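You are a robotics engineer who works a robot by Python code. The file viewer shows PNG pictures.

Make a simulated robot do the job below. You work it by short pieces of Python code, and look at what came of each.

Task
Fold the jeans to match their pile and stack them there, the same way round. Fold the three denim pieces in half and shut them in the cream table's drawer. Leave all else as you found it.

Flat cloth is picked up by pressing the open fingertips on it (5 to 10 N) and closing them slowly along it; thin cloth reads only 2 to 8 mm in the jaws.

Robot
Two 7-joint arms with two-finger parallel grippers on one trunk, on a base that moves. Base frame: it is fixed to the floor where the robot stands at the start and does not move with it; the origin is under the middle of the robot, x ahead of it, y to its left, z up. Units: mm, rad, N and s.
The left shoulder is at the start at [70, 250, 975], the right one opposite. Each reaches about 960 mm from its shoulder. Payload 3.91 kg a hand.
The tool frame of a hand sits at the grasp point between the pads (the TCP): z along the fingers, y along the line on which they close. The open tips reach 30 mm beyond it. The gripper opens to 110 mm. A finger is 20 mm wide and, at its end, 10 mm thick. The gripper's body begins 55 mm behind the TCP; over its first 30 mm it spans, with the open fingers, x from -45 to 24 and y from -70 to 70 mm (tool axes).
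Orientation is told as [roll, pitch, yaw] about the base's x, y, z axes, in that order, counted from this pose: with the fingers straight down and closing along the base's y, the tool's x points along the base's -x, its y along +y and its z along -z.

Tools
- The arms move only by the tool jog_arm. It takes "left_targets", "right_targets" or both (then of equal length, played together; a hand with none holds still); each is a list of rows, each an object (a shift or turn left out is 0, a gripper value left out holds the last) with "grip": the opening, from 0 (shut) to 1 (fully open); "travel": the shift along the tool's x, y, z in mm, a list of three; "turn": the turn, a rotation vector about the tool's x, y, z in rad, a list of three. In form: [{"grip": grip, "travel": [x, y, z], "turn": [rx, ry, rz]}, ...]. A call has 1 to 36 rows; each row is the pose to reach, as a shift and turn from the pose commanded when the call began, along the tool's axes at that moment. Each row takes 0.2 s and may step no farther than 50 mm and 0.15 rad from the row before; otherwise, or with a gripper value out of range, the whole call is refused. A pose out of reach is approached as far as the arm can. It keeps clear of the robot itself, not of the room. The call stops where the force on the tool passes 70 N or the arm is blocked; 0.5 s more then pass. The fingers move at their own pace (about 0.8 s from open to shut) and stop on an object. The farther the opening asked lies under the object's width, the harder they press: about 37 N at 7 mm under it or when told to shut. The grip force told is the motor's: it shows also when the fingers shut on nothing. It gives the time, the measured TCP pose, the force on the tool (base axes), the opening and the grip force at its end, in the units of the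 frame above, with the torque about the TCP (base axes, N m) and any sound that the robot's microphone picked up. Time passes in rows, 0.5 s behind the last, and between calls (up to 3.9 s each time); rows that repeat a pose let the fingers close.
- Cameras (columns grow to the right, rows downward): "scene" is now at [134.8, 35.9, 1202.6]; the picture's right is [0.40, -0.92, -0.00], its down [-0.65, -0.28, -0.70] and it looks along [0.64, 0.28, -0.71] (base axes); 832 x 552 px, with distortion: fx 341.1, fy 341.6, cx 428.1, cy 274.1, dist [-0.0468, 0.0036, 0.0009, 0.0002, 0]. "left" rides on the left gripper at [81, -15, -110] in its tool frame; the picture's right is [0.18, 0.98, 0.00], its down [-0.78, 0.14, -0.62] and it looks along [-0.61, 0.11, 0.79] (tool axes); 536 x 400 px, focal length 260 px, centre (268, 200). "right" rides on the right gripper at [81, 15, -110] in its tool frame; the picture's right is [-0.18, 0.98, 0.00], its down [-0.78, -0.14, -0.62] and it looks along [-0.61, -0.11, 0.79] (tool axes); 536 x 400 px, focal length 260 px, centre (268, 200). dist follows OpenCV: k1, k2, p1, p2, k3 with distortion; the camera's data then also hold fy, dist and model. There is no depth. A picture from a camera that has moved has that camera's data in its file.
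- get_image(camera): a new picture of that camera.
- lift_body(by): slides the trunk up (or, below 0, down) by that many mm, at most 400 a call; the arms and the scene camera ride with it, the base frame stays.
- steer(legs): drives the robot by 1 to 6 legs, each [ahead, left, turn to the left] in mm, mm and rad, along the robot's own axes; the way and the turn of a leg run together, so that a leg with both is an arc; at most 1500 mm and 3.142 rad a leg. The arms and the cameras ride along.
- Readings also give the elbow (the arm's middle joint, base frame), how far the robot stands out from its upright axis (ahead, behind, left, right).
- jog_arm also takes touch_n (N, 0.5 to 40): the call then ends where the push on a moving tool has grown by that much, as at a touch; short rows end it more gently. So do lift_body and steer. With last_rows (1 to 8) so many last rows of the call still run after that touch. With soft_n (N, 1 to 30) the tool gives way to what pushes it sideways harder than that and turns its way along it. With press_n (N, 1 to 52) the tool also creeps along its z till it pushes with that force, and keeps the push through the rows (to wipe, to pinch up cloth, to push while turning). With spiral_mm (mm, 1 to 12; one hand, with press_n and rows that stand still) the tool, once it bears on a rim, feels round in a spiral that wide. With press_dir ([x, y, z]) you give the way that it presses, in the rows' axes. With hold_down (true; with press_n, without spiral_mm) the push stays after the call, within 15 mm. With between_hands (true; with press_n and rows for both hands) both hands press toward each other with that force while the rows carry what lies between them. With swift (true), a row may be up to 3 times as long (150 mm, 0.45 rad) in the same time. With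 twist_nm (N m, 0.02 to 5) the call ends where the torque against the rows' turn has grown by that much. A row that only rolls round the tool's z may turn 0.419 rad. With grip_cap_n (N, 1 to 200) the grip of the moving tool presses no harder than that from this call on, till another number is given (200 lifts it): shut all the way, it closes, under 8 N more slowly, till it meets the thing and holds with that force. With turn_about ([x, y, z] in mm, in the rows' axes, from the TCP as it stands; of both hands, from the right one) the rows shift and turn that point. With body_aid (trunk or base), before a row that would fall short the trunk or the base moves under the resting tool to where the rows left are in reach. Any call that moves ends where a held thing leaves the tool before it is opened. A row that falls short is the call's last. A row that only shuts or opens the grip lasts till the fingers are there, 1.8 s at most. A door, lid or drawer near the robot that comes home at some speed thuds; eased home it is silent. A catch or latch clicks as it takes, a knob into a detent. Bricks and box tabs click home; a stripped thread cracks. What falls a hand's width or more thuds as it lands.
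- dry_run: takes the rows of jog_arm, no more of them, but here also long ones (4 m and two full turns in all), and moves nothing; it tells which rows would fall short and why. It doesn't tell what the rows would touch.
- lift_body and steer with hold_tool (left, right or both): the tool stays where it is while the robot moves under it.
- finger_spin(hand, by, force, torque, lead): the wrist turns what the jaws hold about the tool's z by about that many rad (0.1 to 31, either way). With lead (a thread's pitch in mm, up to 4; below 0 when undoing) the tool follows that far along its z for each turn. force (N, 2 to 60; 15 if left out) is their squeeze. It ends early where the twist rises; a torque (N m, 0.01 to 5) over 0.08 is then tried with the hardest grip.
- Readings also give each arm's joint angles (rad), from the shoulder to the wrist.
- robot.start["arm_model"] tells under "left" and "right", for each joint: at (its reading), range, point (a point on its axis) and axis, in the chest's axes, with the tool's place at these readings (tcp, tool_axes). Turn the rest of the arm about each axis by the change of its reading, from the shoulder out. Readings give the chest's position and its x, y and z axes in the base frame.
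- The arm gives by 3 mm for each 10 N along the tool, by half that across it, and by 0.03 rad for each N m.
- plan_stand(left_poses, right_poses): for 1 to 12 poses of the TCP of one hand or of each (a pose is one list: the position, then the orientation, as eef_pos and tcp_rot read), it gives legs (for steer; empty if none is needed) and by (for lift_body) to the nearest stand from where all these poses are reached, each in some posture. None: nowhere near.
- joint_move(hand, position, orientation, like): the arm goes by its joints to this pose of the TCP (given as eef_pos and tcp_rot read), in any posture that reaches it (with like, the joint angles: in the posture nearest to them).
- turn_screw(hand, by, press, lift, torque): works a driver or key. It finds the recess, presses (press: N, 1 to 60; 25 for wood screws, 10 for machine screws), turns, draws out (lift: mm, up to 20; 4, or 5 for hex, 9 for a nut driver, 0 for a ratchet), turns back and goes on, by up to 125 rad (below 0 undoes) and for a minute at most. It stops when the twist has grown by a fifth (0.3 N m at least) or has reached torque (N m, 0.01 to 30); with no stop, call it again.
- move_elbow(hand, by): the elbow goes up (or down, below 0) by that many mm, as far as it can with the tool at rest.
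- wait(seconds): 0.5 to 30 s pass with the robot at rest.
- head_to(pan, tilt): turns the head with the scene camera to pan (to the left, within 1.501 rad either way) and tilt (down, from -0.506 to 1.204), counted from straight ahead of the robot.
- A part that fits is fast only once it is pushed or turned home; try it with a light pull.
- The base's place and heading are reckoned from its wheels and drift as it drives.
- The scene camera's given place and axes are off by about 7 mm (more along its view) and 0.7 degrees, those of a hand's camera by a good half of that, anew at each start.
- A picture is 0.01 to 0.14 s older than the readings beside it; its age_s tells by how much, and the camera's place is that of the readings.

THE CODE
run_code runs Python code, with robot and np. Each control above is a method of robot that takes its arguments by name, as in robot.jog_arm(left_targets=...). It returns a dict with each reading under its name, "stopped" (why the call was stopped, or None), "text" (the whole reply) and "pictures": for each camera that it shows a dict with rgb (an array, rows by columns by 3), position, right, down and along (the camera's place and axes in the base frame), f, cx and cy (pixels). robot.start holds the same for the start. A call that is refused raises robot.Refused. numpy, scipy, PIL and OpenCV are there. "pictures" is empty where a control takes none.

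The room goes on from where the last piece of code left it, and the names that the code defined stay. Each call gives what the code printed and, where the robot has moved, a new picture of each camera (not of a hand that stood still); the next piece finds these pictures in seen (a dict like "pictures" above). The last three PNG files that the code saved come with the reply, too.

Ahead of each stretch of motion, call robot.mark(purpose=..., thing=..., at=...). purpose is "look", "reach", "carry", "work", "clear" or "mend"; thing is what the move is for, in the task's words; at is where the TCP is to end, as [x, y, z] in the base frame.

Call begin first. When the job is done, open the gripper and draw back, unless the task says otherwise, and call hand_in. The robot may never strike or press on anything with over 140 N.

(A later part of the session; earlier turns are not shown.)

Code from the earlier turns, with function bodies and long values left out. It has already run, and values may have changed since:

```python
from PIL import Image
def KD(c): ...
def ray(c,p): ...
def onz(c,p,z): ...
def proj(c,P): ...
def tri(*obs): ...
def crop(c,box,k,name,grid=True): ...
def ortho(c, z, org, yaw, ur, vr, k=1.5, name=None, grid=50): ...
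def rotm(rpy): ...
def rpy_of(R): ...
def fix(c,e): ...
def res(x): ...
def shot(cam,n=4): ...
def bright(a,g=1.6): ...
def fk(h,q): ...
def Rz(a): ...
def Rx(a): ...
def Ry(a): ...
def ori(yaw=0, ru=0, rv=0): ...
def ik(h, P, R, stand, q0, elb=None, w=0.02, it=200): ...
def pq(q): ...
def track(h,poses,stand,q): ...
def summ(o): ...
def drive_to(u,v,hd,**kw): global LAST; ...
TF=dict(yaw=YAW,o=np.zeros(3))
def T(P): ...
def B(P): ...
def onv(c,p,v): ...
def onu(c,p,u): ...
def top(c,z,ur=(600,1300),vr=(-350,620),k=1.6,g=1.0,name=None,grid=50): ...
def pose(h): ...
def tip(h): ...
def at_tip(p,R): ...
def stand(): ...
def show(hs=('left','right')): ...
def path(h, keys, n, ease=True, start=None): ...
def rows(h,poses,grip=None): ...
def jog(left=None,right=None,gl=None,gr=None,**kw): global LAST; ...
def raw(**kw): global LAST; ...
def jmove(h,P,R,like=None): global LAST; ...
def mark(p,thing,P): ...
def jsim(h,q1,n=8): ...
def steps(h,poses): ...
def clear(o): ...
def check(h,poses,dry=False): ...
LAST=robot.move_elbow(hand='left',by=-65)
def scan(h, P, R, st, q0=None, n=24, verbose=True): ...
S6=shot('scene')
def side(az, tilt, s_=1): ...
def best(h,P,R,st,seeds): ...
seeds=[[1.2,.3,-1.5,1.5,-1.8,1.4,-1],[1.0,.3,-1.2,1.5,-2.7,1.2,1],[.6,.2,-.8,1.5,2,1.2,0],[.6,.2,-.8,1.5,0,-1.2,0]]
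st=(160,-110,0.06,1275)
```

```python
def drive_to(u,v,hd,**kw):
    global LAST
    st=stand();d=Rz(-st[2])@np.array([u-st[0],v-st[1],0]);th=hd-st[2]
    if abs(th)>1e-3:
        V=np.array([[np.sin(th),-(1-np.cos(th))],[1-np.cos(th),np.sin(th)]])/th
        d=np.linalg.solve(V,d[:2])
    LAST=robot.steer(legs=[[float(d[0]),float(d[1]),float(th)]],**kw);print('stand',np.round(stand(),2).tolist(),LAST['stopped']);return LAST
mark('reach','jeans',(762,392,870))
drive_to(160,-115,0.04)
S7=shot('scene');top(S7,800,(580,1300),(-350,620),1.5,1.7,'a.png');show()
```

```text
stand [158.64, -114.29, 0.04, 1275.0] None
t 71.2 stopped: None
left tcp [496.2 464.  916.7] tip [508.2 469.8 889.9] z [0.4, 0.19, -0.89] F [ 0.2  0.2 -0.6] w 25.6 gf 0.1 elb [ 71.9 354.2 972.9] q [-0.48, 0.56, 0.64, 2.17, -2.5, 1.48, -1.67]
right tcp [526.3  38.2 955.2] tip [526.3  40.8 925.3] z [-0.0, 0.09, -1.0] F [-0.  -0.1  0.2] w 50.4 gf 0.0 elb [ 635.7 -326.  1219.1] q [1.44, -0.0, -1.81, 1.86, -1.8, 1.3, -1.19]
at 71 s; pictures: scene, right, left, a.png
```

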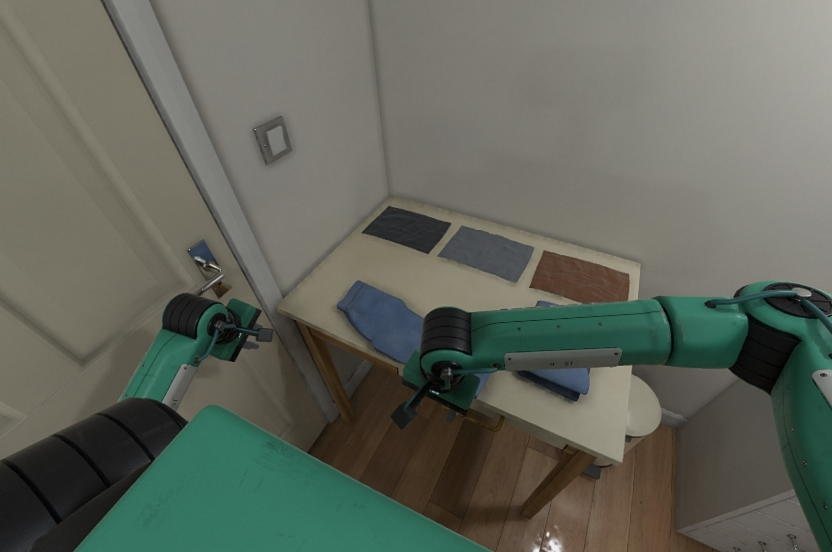

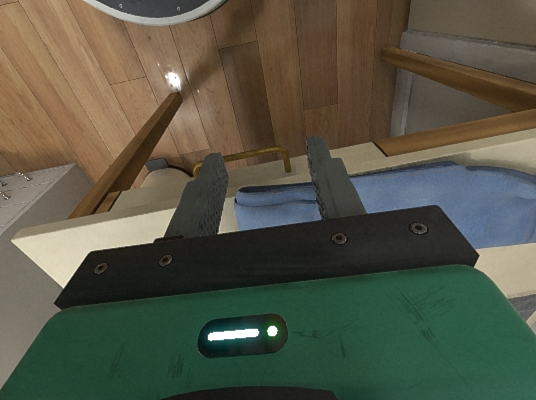

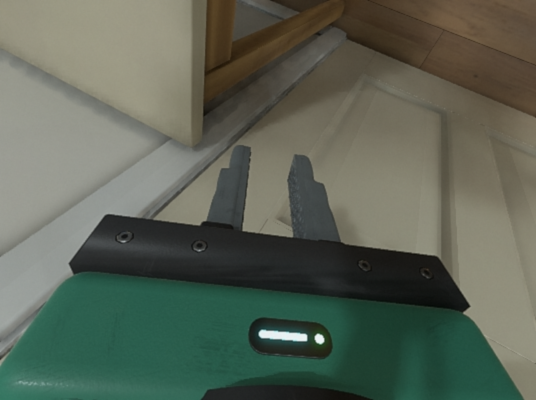

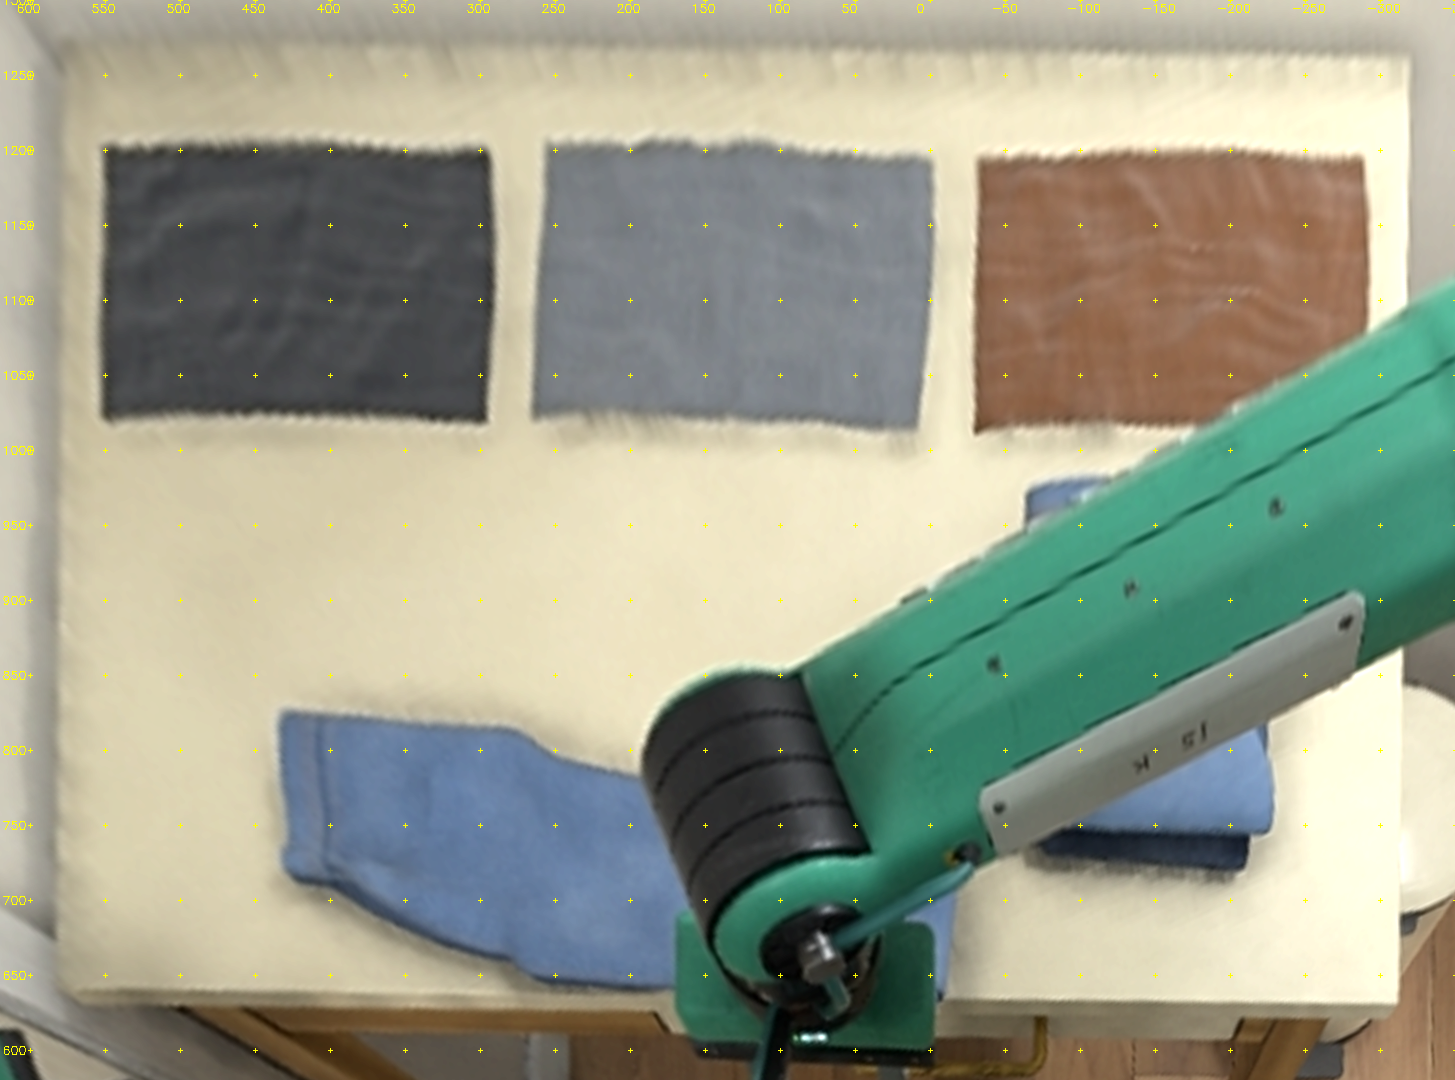

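```python
def refit(meas,ref):
    # meas: points as seen in the present table frame; ref: their true table coordinates
    Mb=B(np.c_[np.array(meas,float),np.zeros(len(meas))])[:,:2];Rf=np.array(ref,float)
    a,b=Rf-Rf.mean(0),Mb-Mb.mean(0);yaw=np.arctan2((a[:,0]*b[:,1]-a[:,1]*b[:,0]).sum(),(a*b).sum())
    o=np.r_[Mb.mean(0),0]-Rz(yaw)@np.r_[Rf.mean(0),0];TF.update(yaw=yaw,o=o);print('TF',round(yaw,4),o,'res',T(np.c_[Mb,np.zeros(len(Mb))])[:,:2]-Rf)
CORN=[(634,581),(634,-318),(1268,-318),(1268,581)]
refit([(641,580),(632,-312),(1263,-319),(1272,577)],CORN)
RW=ori(177,-2,0)
a=path('left',[at_tip((640,425,885),ori(125,5,-14)),at_tip((760,394,845),RW)],17)
b=path('right',[at_tip((520,-170,930),ori(-20,5,-25))],17)
check('left',a);check('right',b)
mark('reach','jeans',a[-1][0])
jog(left=a,right=b,gl=list(np.linspace(28,60,12))+[60]*5)
L7=shot('left');S7=shot('scene');crop(bright(L7['rgb'],1.3),(100,0,456,260),4,'a.png')
Image.fromarray(np.hstack([top(L7,815,(660,860),(300,480),4,1.3),top(S7,815,(660,860),(300,480),4,1.8)])).save('b.png')
top(S7,815,(580,900),(-100,500),2.5,1.8,'c.png');
```

```text
TF 0.3096 [-3.   8.4  0. ] res [[ 1.8 -3.9]
 [ 1.2  3. ]
 [-1.8  1.9]
 [-1.2 -1. ]]
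left (24.0, 0.112) elb v 291..362 z 939..969 u 91..421 err 0.2 marg 0.00 q0 [-0.42, 0.58, 0.59, 2.15, -2.51, 1.53, -1.6] q1 [0.54, 0.37, 0.16, 1.3, -2.86, 1.91, -0.34] handle 102 wall 136 table 165 | 
right (15.3, 0.04) elb v -487..-334 z 1224..1238 u 623..642 err 0.2 marg 0.04 q0 [1.45, 0.01, -1.81, 1.89, -1.81, 1.3, -1.18] q1 [1.48, 0.4, -2.06, 2.47, -2.44, 1.52, -0.55] handle 505 wall 545 table 320 | 
t 75.0 stopped: None
left tcp [759.4 394.7 875.7] tip [759.3 393.7 845.7] z [-0.0, -0.03, -1.0] F [ 0.4 -0.2  0.1] w 59.6 gf 0.1 elb [ 388.8  391.8 1021.8] q [0.56, 0.7, -0.3, 1.32, -2.35, 1.74, -0.03]
right tcp [ 507.2 -173.   957.1] tip [ 519.8 -170.2  930. ] z [0.42, 0.09, -0.9] F [-0.3 -0.   0.7] w 50.4 gf 0.1 elb [ 624.  -487.7 1226.9] q [1.47, 0.39, -2.07, 2.48, -2.47, 1.53, -0.54]
["left joints allow a turn about the tool's z of: [3.142, -3.316]", "right joints allow a turn about the tool's z of: [4.363, -3.142]"]
at 75 s; pictures: scene, right, left, a.png, b.png, c.png
```

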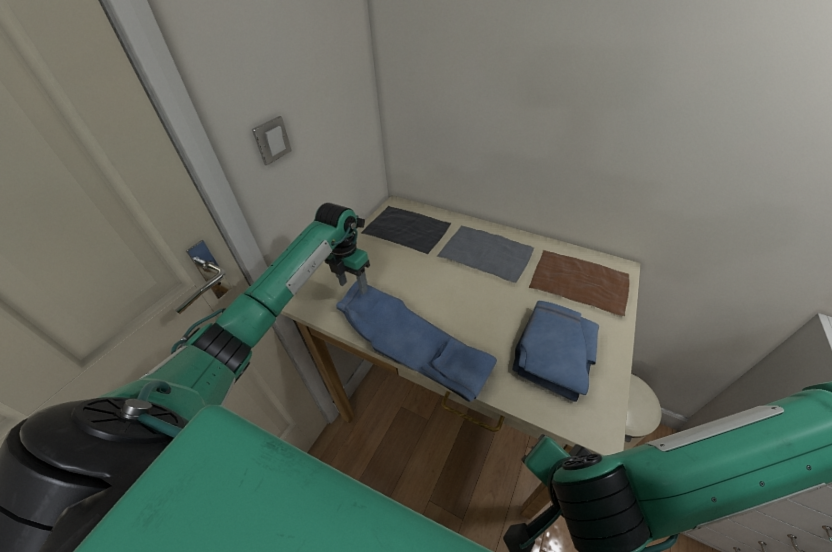

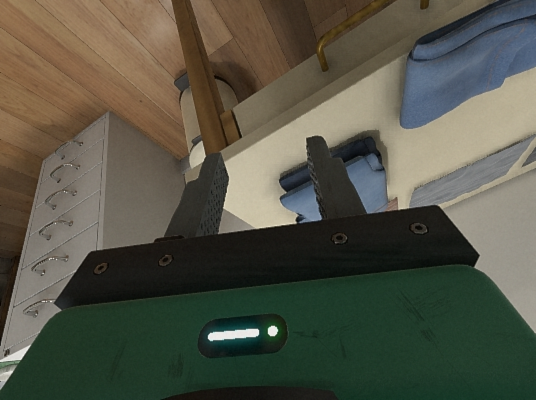

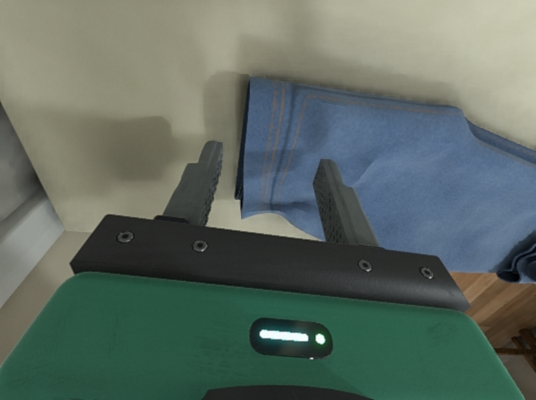

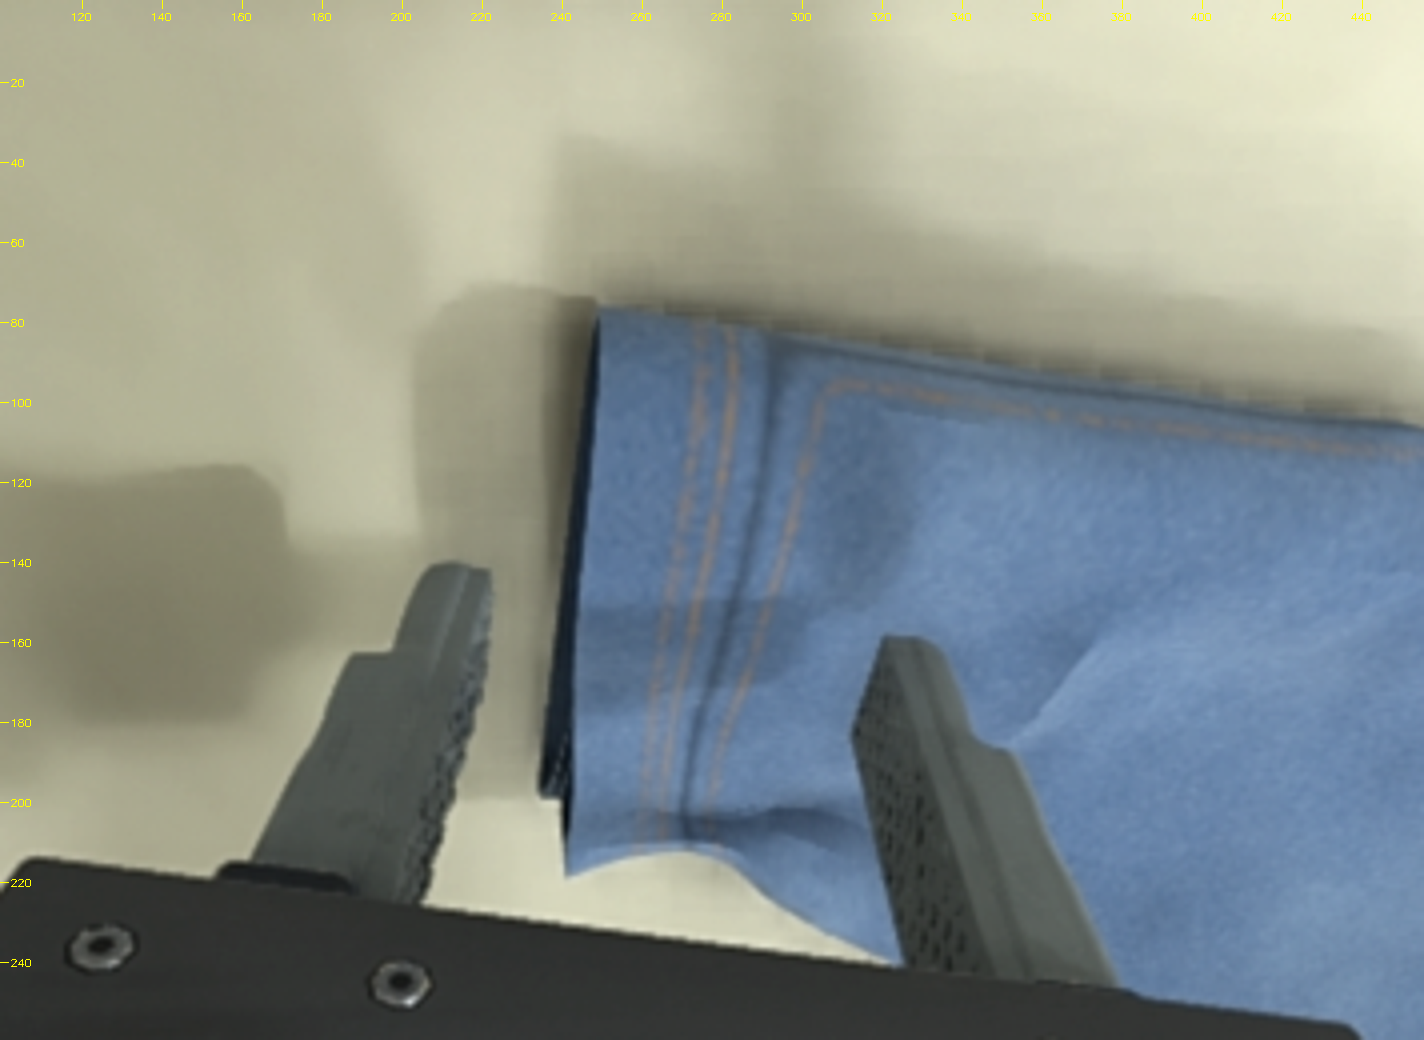

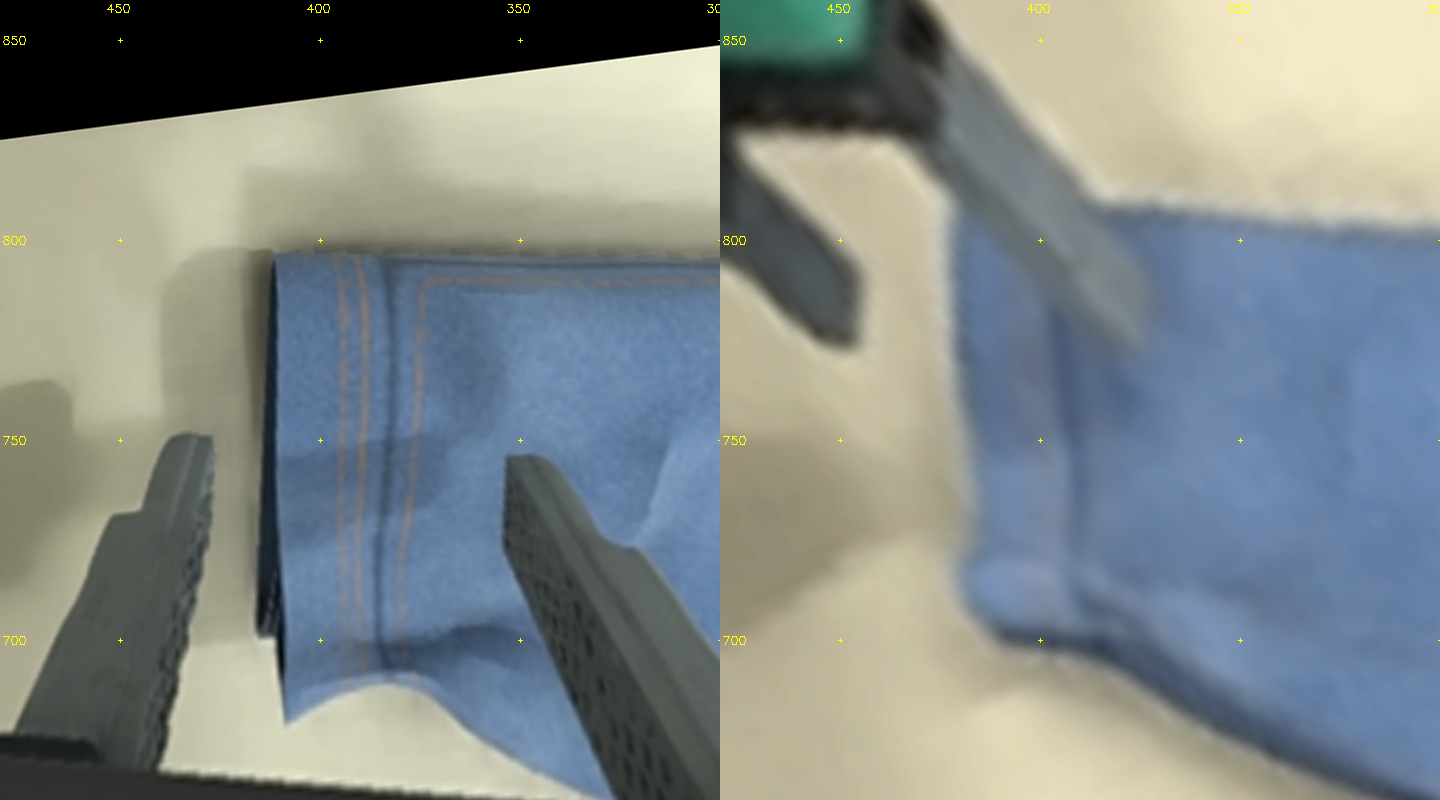

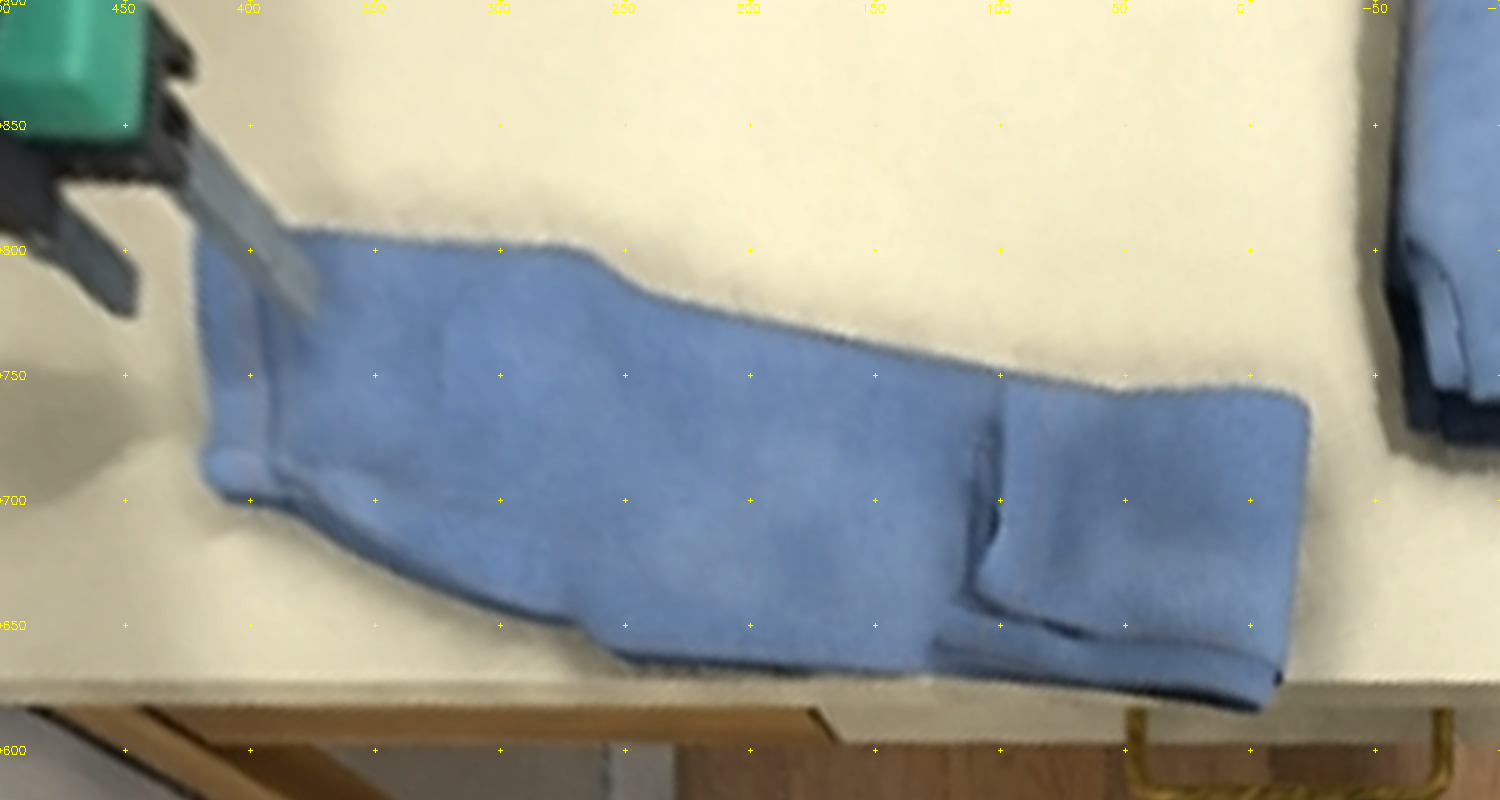

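```python
RW0=ori(177,0,0)
a=path('left',[at_tip((728,392,838),RW0),at_tip((712,391,826),RW0),at_tip((700,391,812),RW0)],8)
mark('work','jeans',a[-1][0])
jog(left=a,gl=[40,20,10]+[10]*5)
raw(left_targets=[{}]*7,press_n=12)
a=path('left',[at_tip((703,391,832),RW0),at_tip((735,391,842),RW0),at_tip((748,391,838),RW)],7)
mark('reach','jeans',at_tip((748,391,806),RW)[0])
jog(left=a,gl=[None,None,25,45,60,60,60])
L7=shot('left');crop(bright(L7['rgb'],1.3),(100,0,456,260),4,'a.png')
Image.fromarray(np.hstack([top(L7,z,(660,860),(300,480),4,1.3) for z in (804,826)])).save('b.png')
```

```text
t 77.0 stopped: None
left tcp [700.5 391.3 842.5] tip [700.5 391.3 812.5] z [0.0, 0.0, -1.0] F [1.3 0.  1.6] w 10.0 gf 0.1 elb [ 328.6  406.9 1004.8] q [0.35, 0.76, -0.26, 1.49, -2.35, 1.69, 0.03]
["left joints allow a turn about the tool's z of: [3.142, -3.316]"]
t 78.5 stopped: None
left tcp [700.8 391.6 838.5] tip [700.9 391.6 808.5] z [0.0, 0.0, -1.0] F [ 0.8  0.5 11.2] w 10.0 gf 0.2 elb [ 328.7  407.  1004. ] q [0.35, 0.75, -0.26, 1.48, -2.35, 1.67, 0.03]
["left joints allow a turn about the tool's z of: [3.142, -3.316]"]
t 80.3 stopped: None
left tcp [747.8 391.7 862.3] tip [747.7 390.5 832.3] z [-0.0, -0.04, -1.0] F [ 0.  -0.3  0. ] w 60.0 gf 0.0 elb [ 375.5  396.  1017.1] q [0.52, 0.71, -0.31, 1.35, -2.33, 1.71, -0.02]
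["left joints allow a turn about the tool's z of: [3.142, -3.316]"]
at 80 s; pictures: scene, left, a.png, b.png
```

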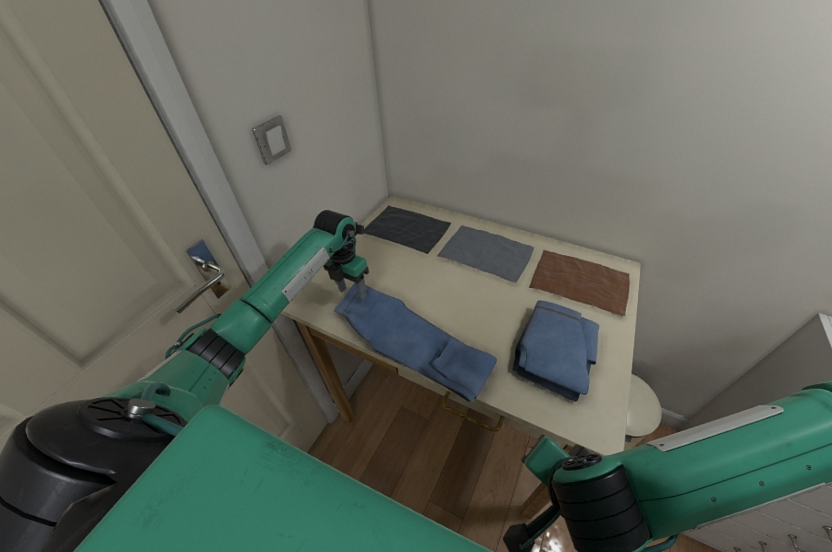

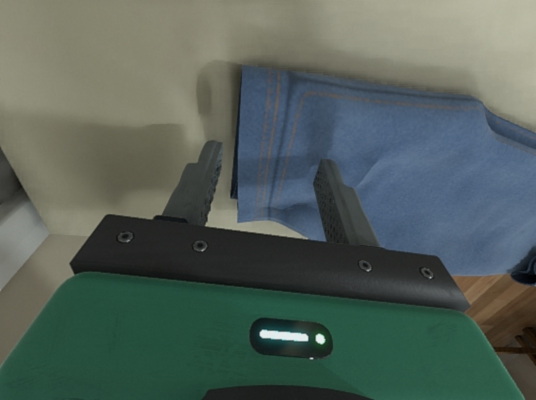

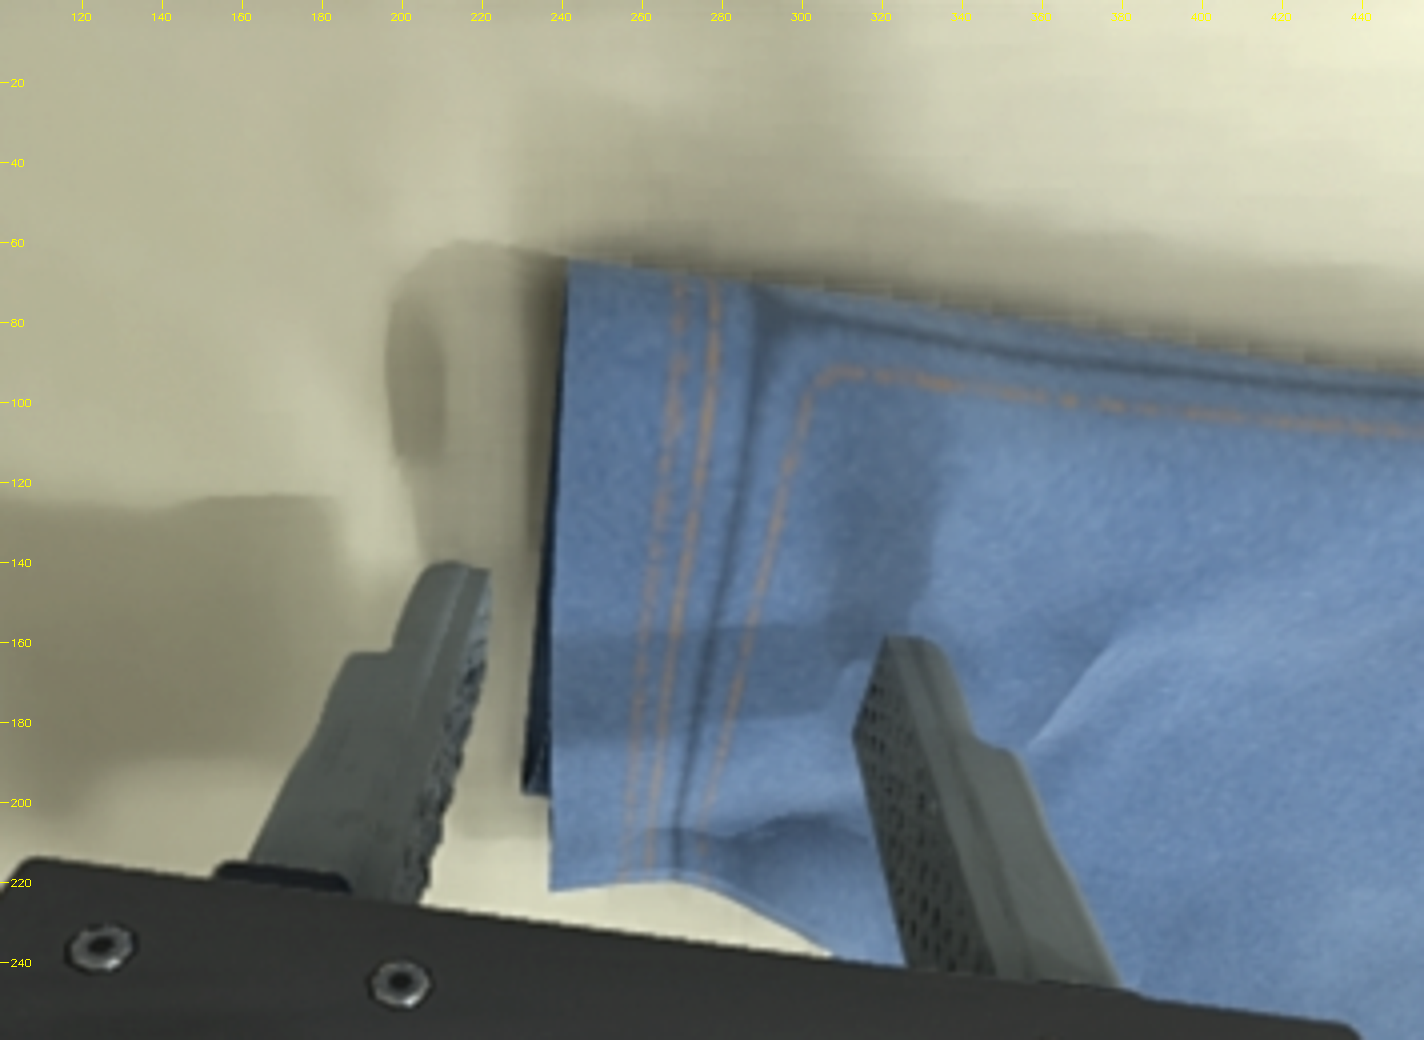

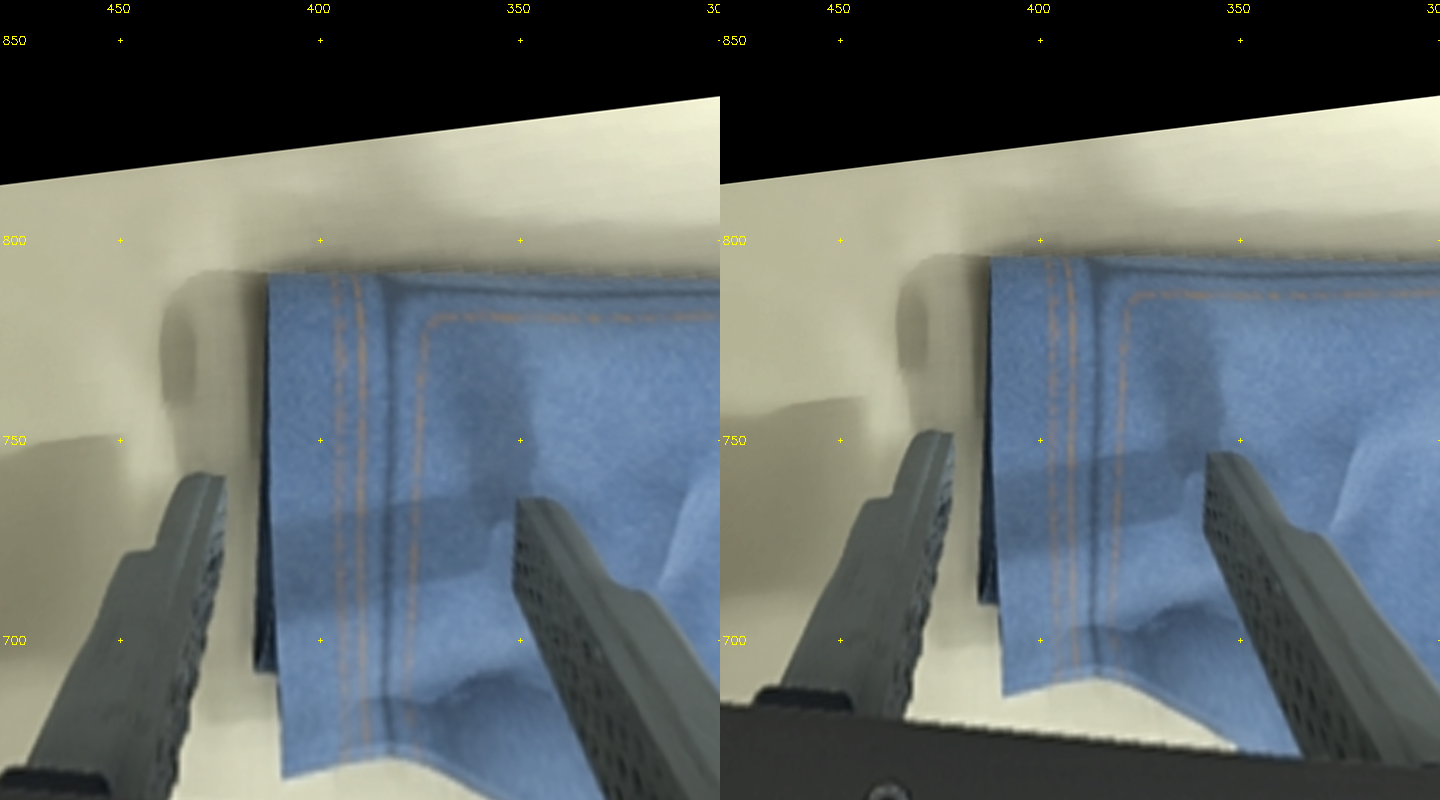

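```python
a=path('left',[at_tip((746,391,813),RW)],3)
jog(left=a)
raw(left_targets=[{}]*6,press_n=8)
tq=Rz(-TF['yaw'])@np.array(LAST['left_ft_torque'])*1000;print(tq)
if tq[0]<-120:
    mark('work','jeans',pose('left')[0])
    raw(left_targets=[dict(grip=x/110) for x in (50,40,30,20,0,0)],press_n=8)
L7=shot('left');crop(bright(L7['rgb'],1.3),(100,0,456,260),4,'a.png')
S7=shot('scene');top(S7,815,(580,900),(-100,500),2.5,1.8,'c.png');
```

```text
t 81.3 stopped: None
left tcp [746.  392.6 842.6] tip [745.9 391.5 812.6] z [-0.0, -0.04, -1.0] F [ 0.2  0.  -0.2] w 60.0 gf 0.0 elb [ 372.7  390.5 1011.2] q [0.5, 0.7, -0.3, 1.32, -2.35, 1.67, -0.04]
["left joints allow a turn about the tool's z of: [3.142, -3.316]"]
t 82.6 stopped: None
left tcp [745.9 392.2 835.9] tip [746.  390.8 805.9] z [0.0, -0.04, -1.0] F [1.3 0.7 7.7] w 60.0 gf 0.0 elb [ 373.4  389.4 1008.8] q [0.49, 0.69, -0.31, 1.3, -2.35, 1.66, -0.04]
["left joints allow a turn about the tool's z of: [3.142, -3.316]"]
[-231.6   63.6   20. ]
t 85.2 stopped: None
left tcp [746.5 390.4 836.8] tip [746.7 389.1 806.8] z [0.0, -0.04, -1.0] F [-0.5 -2.6  8.3] w 13.4 gf 36.9 elb [ 373.3  389.3 1010.1] q [0.49, 0.69, -0.31, 1.3, -2.35, 1.66, -0.04]
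["left joints allow a turn about the tool's z of: [3.142, -3.316]"]
at 85 s; pictures: scene, left, a.png, c.png
```

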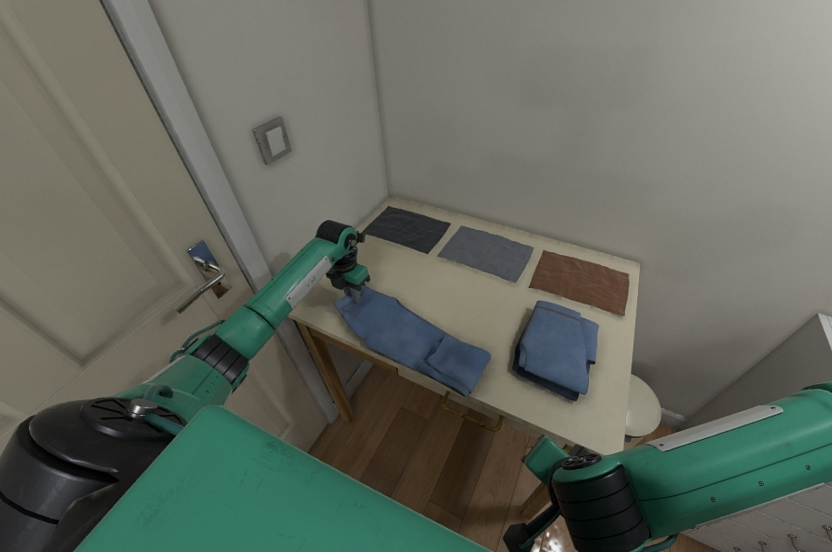

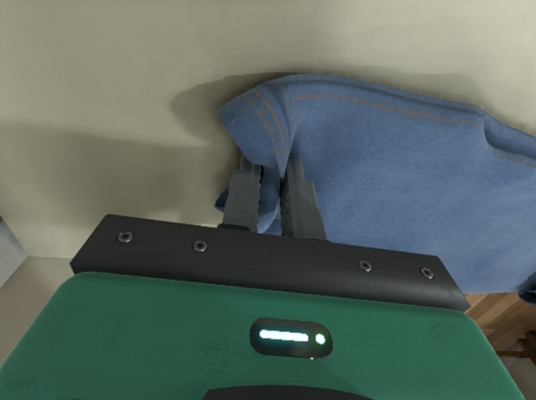

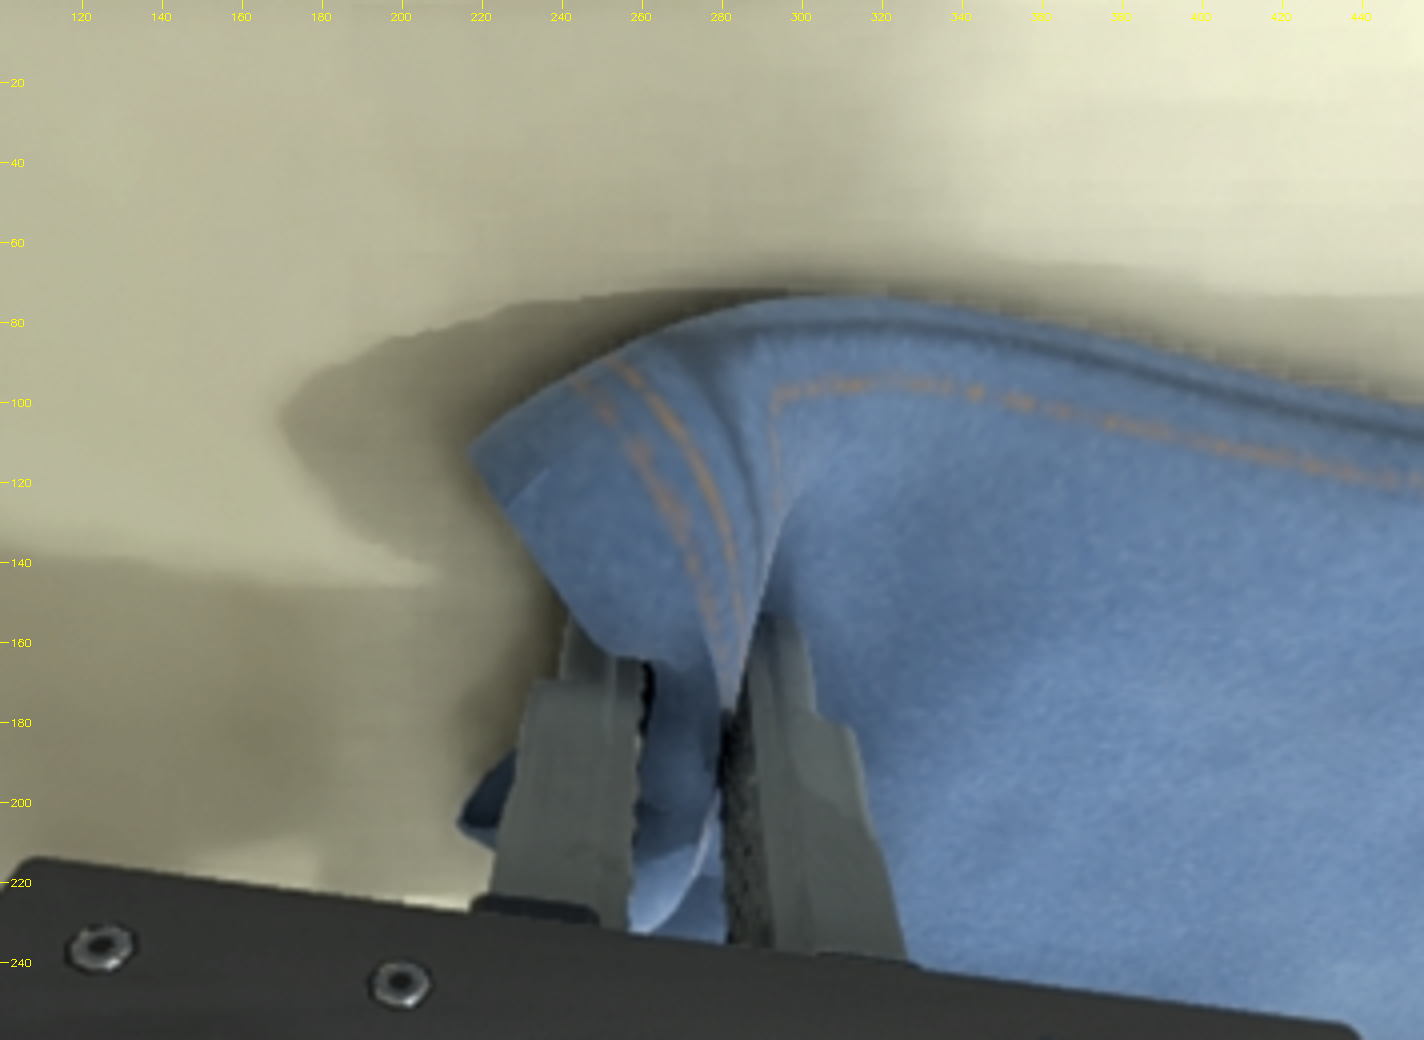

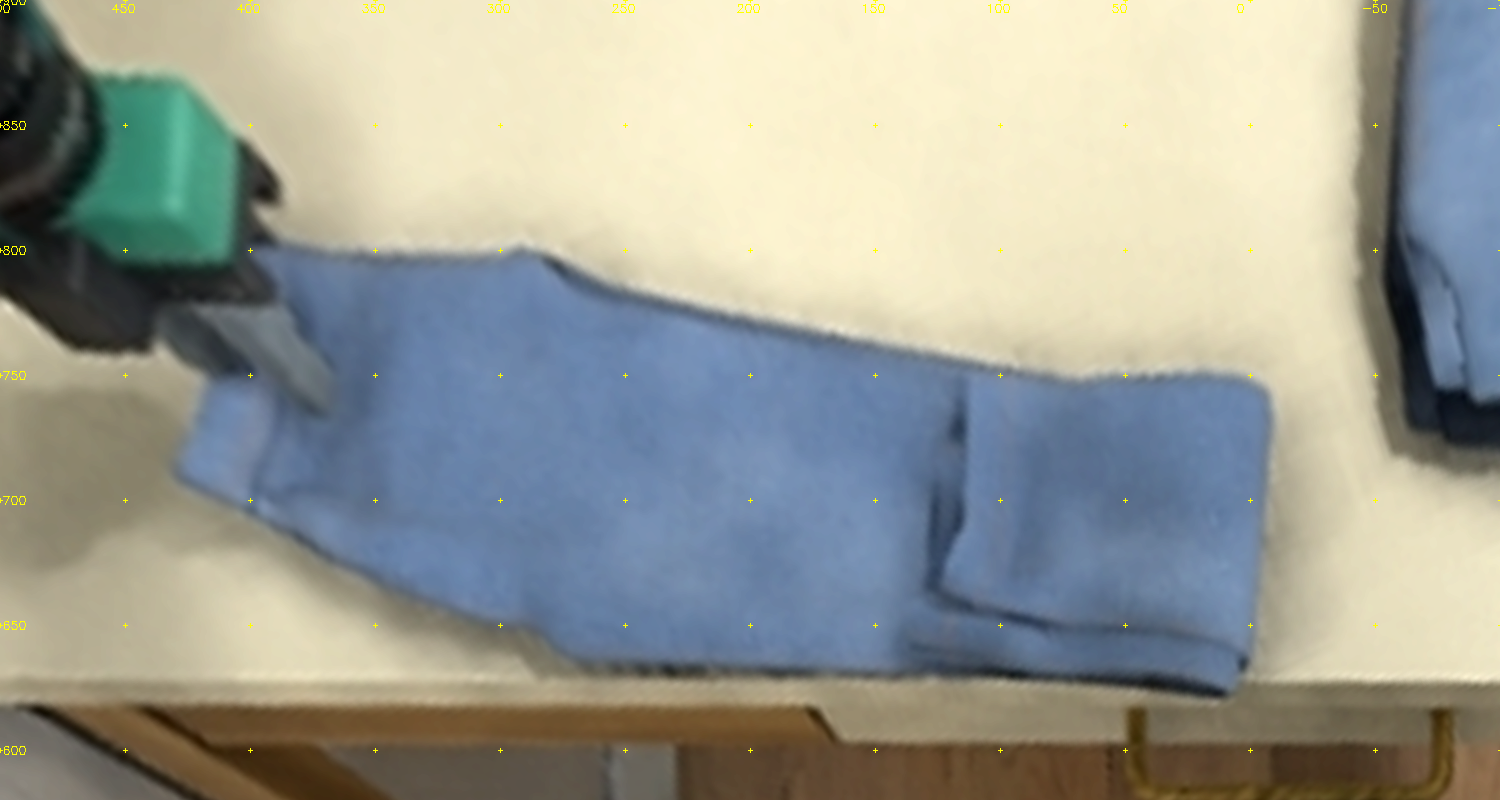

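```python
n=22;t=np.arange(1,n+1)/n;t=.5*t+.5*t*t*(3-2*t);A=t*np.pi*0.97
arc=[at_tip((746.5-10*a/np.pi,215+174*np.cos(a),807+30*a/np.pi+140*np.sin(a)**.85),ori(177,-2+27*a/np.pi,0)) for a in A]
check('left',arc,True)
mark('work','jeans',arc[-1][0])
jog(left=arc)
L7=shot('left');crop(bright(L7['rgb'],1.3),(0,0,456,260),3,'a.png')
S7=shot('scene');top(S7,825,(580,900),(-100,500),2.5,1.8,'c.png');
```

```text
left (30.8, 0.026) elb v 262..399 z 1016..1100 u 377..535 err 0.2 marg 0.00 q0 [0.51, 0.7, -0.32, 1.33, -2.35, 1.7, -0.02] q1 [0.97, 0.34, -1.28, 1.52, -2.36, 1.95, 0.94] handle 89 wall 138 table 184 | every row is in reach
t 90.5 stopped: None
left tcp [738.5  30.3 875.9] tip [738.4  42.8 848.6] z [-0.01, 0.42, -0.91] F [-0.2 -0.2 -1.2] w 12.0 gf 36.8 elb [ 567.7  271.6 1134. ] q [1.19, 0.36, -1.63, 1.51, -2.09, 1.76, 1.09]
["left joints allow a turn about the tool's z of: [4.189, -2.094]"]
at 91 s; pictures: scene, left, a.png, c.png
```

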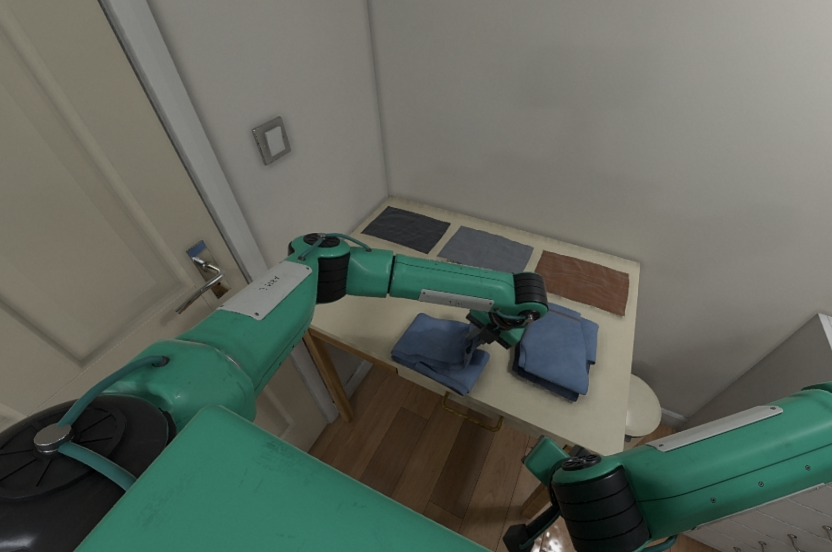

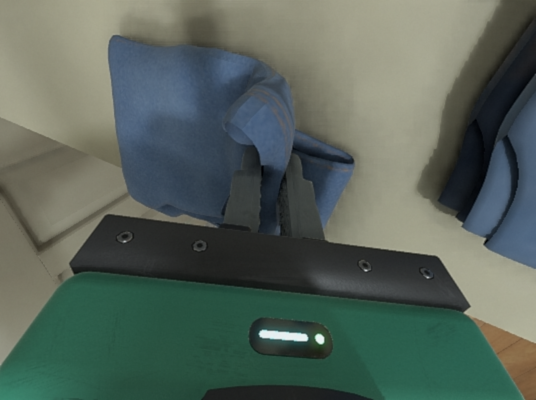

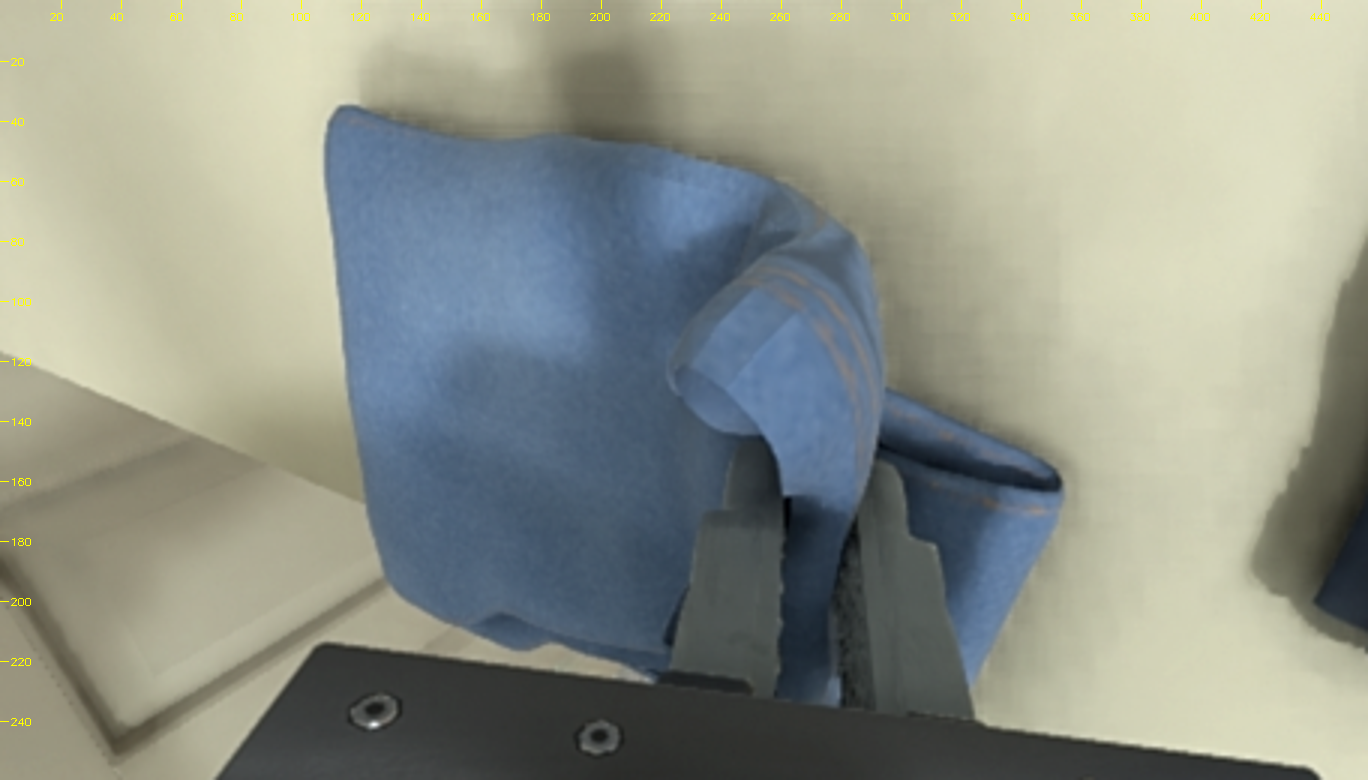

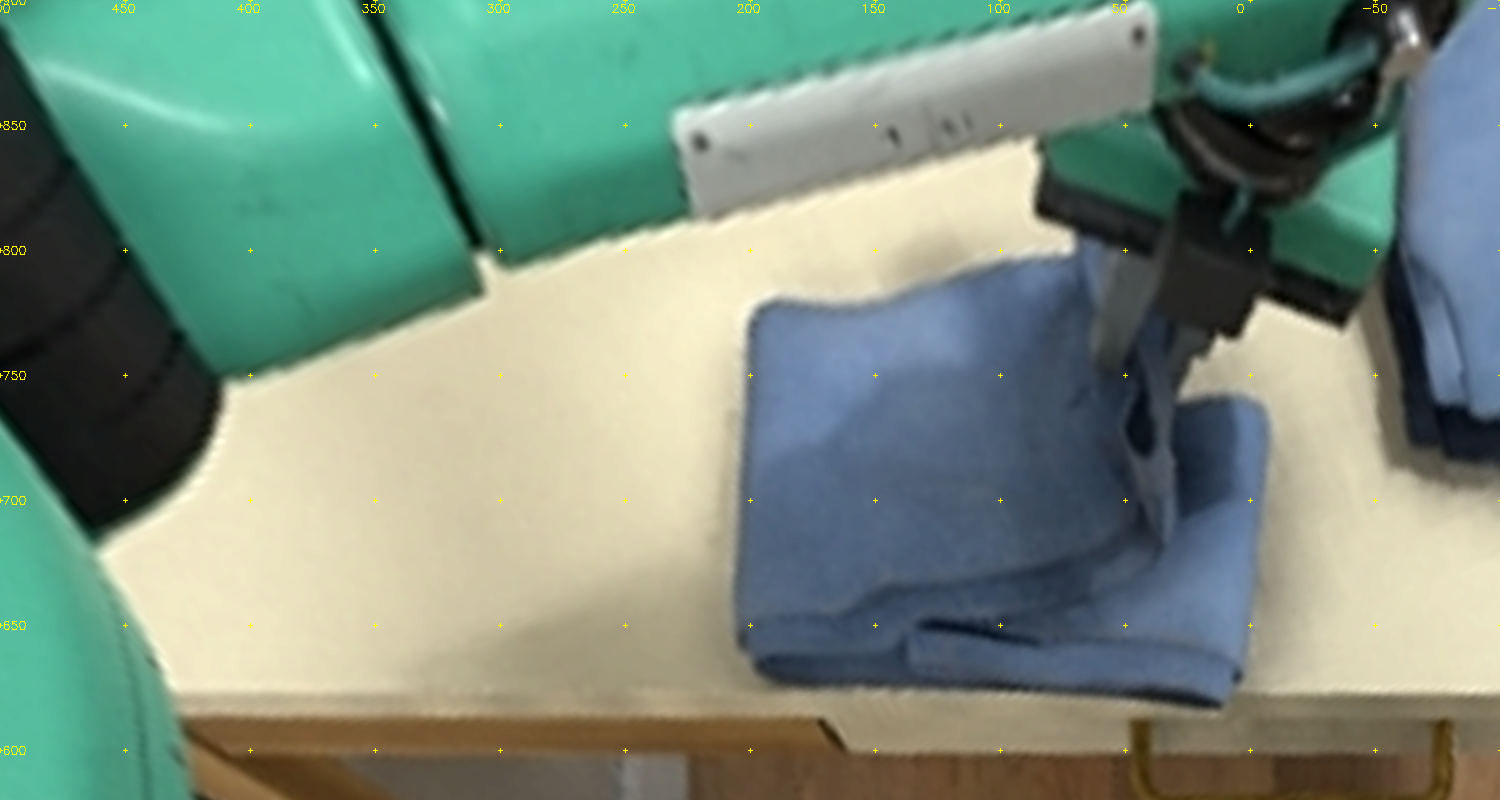

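```python
a=path('left',[at_tip((732,41,840),ori(177,22,0))],2);a+=[a[-1]]
jog(left=a,gl=[None,None,28])
a=path('left',[at_tip((732,26,837),ori(177,14,0)),at_tip((732,-15,835),ori(177,2,0)),at_tip((734,-15,865),ori(177,0,0)),at_tip((738,40,900),ori(177,0,0))],13)
mark('clear','jeans',a[-1][0])
jog(left=a)
L7=shot('left');crop(bright(L7['rgb'],1.3),(60,0,456,260),4,'a.png')
S7=shot('scene');Image.fromarray(np.hstack([top(c,830,(590,850),(-60,240),3,g) for c,g in((L7,1.3),(S7,1.9))])).save('c.png')
```

```text
t 91.4 stopped: None
left tcp [732.   30.2 867.5] tip [732.   41.5 839.7] z [-0.0, 0.38, -0.93] F [ 0.3 -0.3 -0.4] w 28.0 gf 0.1 elb [ 561.9  279.8 1128.1] q [1.17, 0.39, -1.62, 1.53, -2.1, 1.72, 1.1]
["left joints allow a turn about the tool's z of: [4.189, -2.094]"]
t 94.5 stopped: None
left tcp [737.9  40.7 930.4] tip [737.9  40.6 900.4] z [0.0, -0.0, -1.0] F [ 0.5  0.2 -0.6] w 28.0 gf 0.1 elb [ 529.5  349.1 1141. ] q [1.16, 0.58, -1.41, 1.69, -1.92, 1.54, 0.98]
["left joints allow a turn about the tool's z of: [4.014, -2.094]"]
at 95 s; pictures: scene, left, a.png, c.png
```

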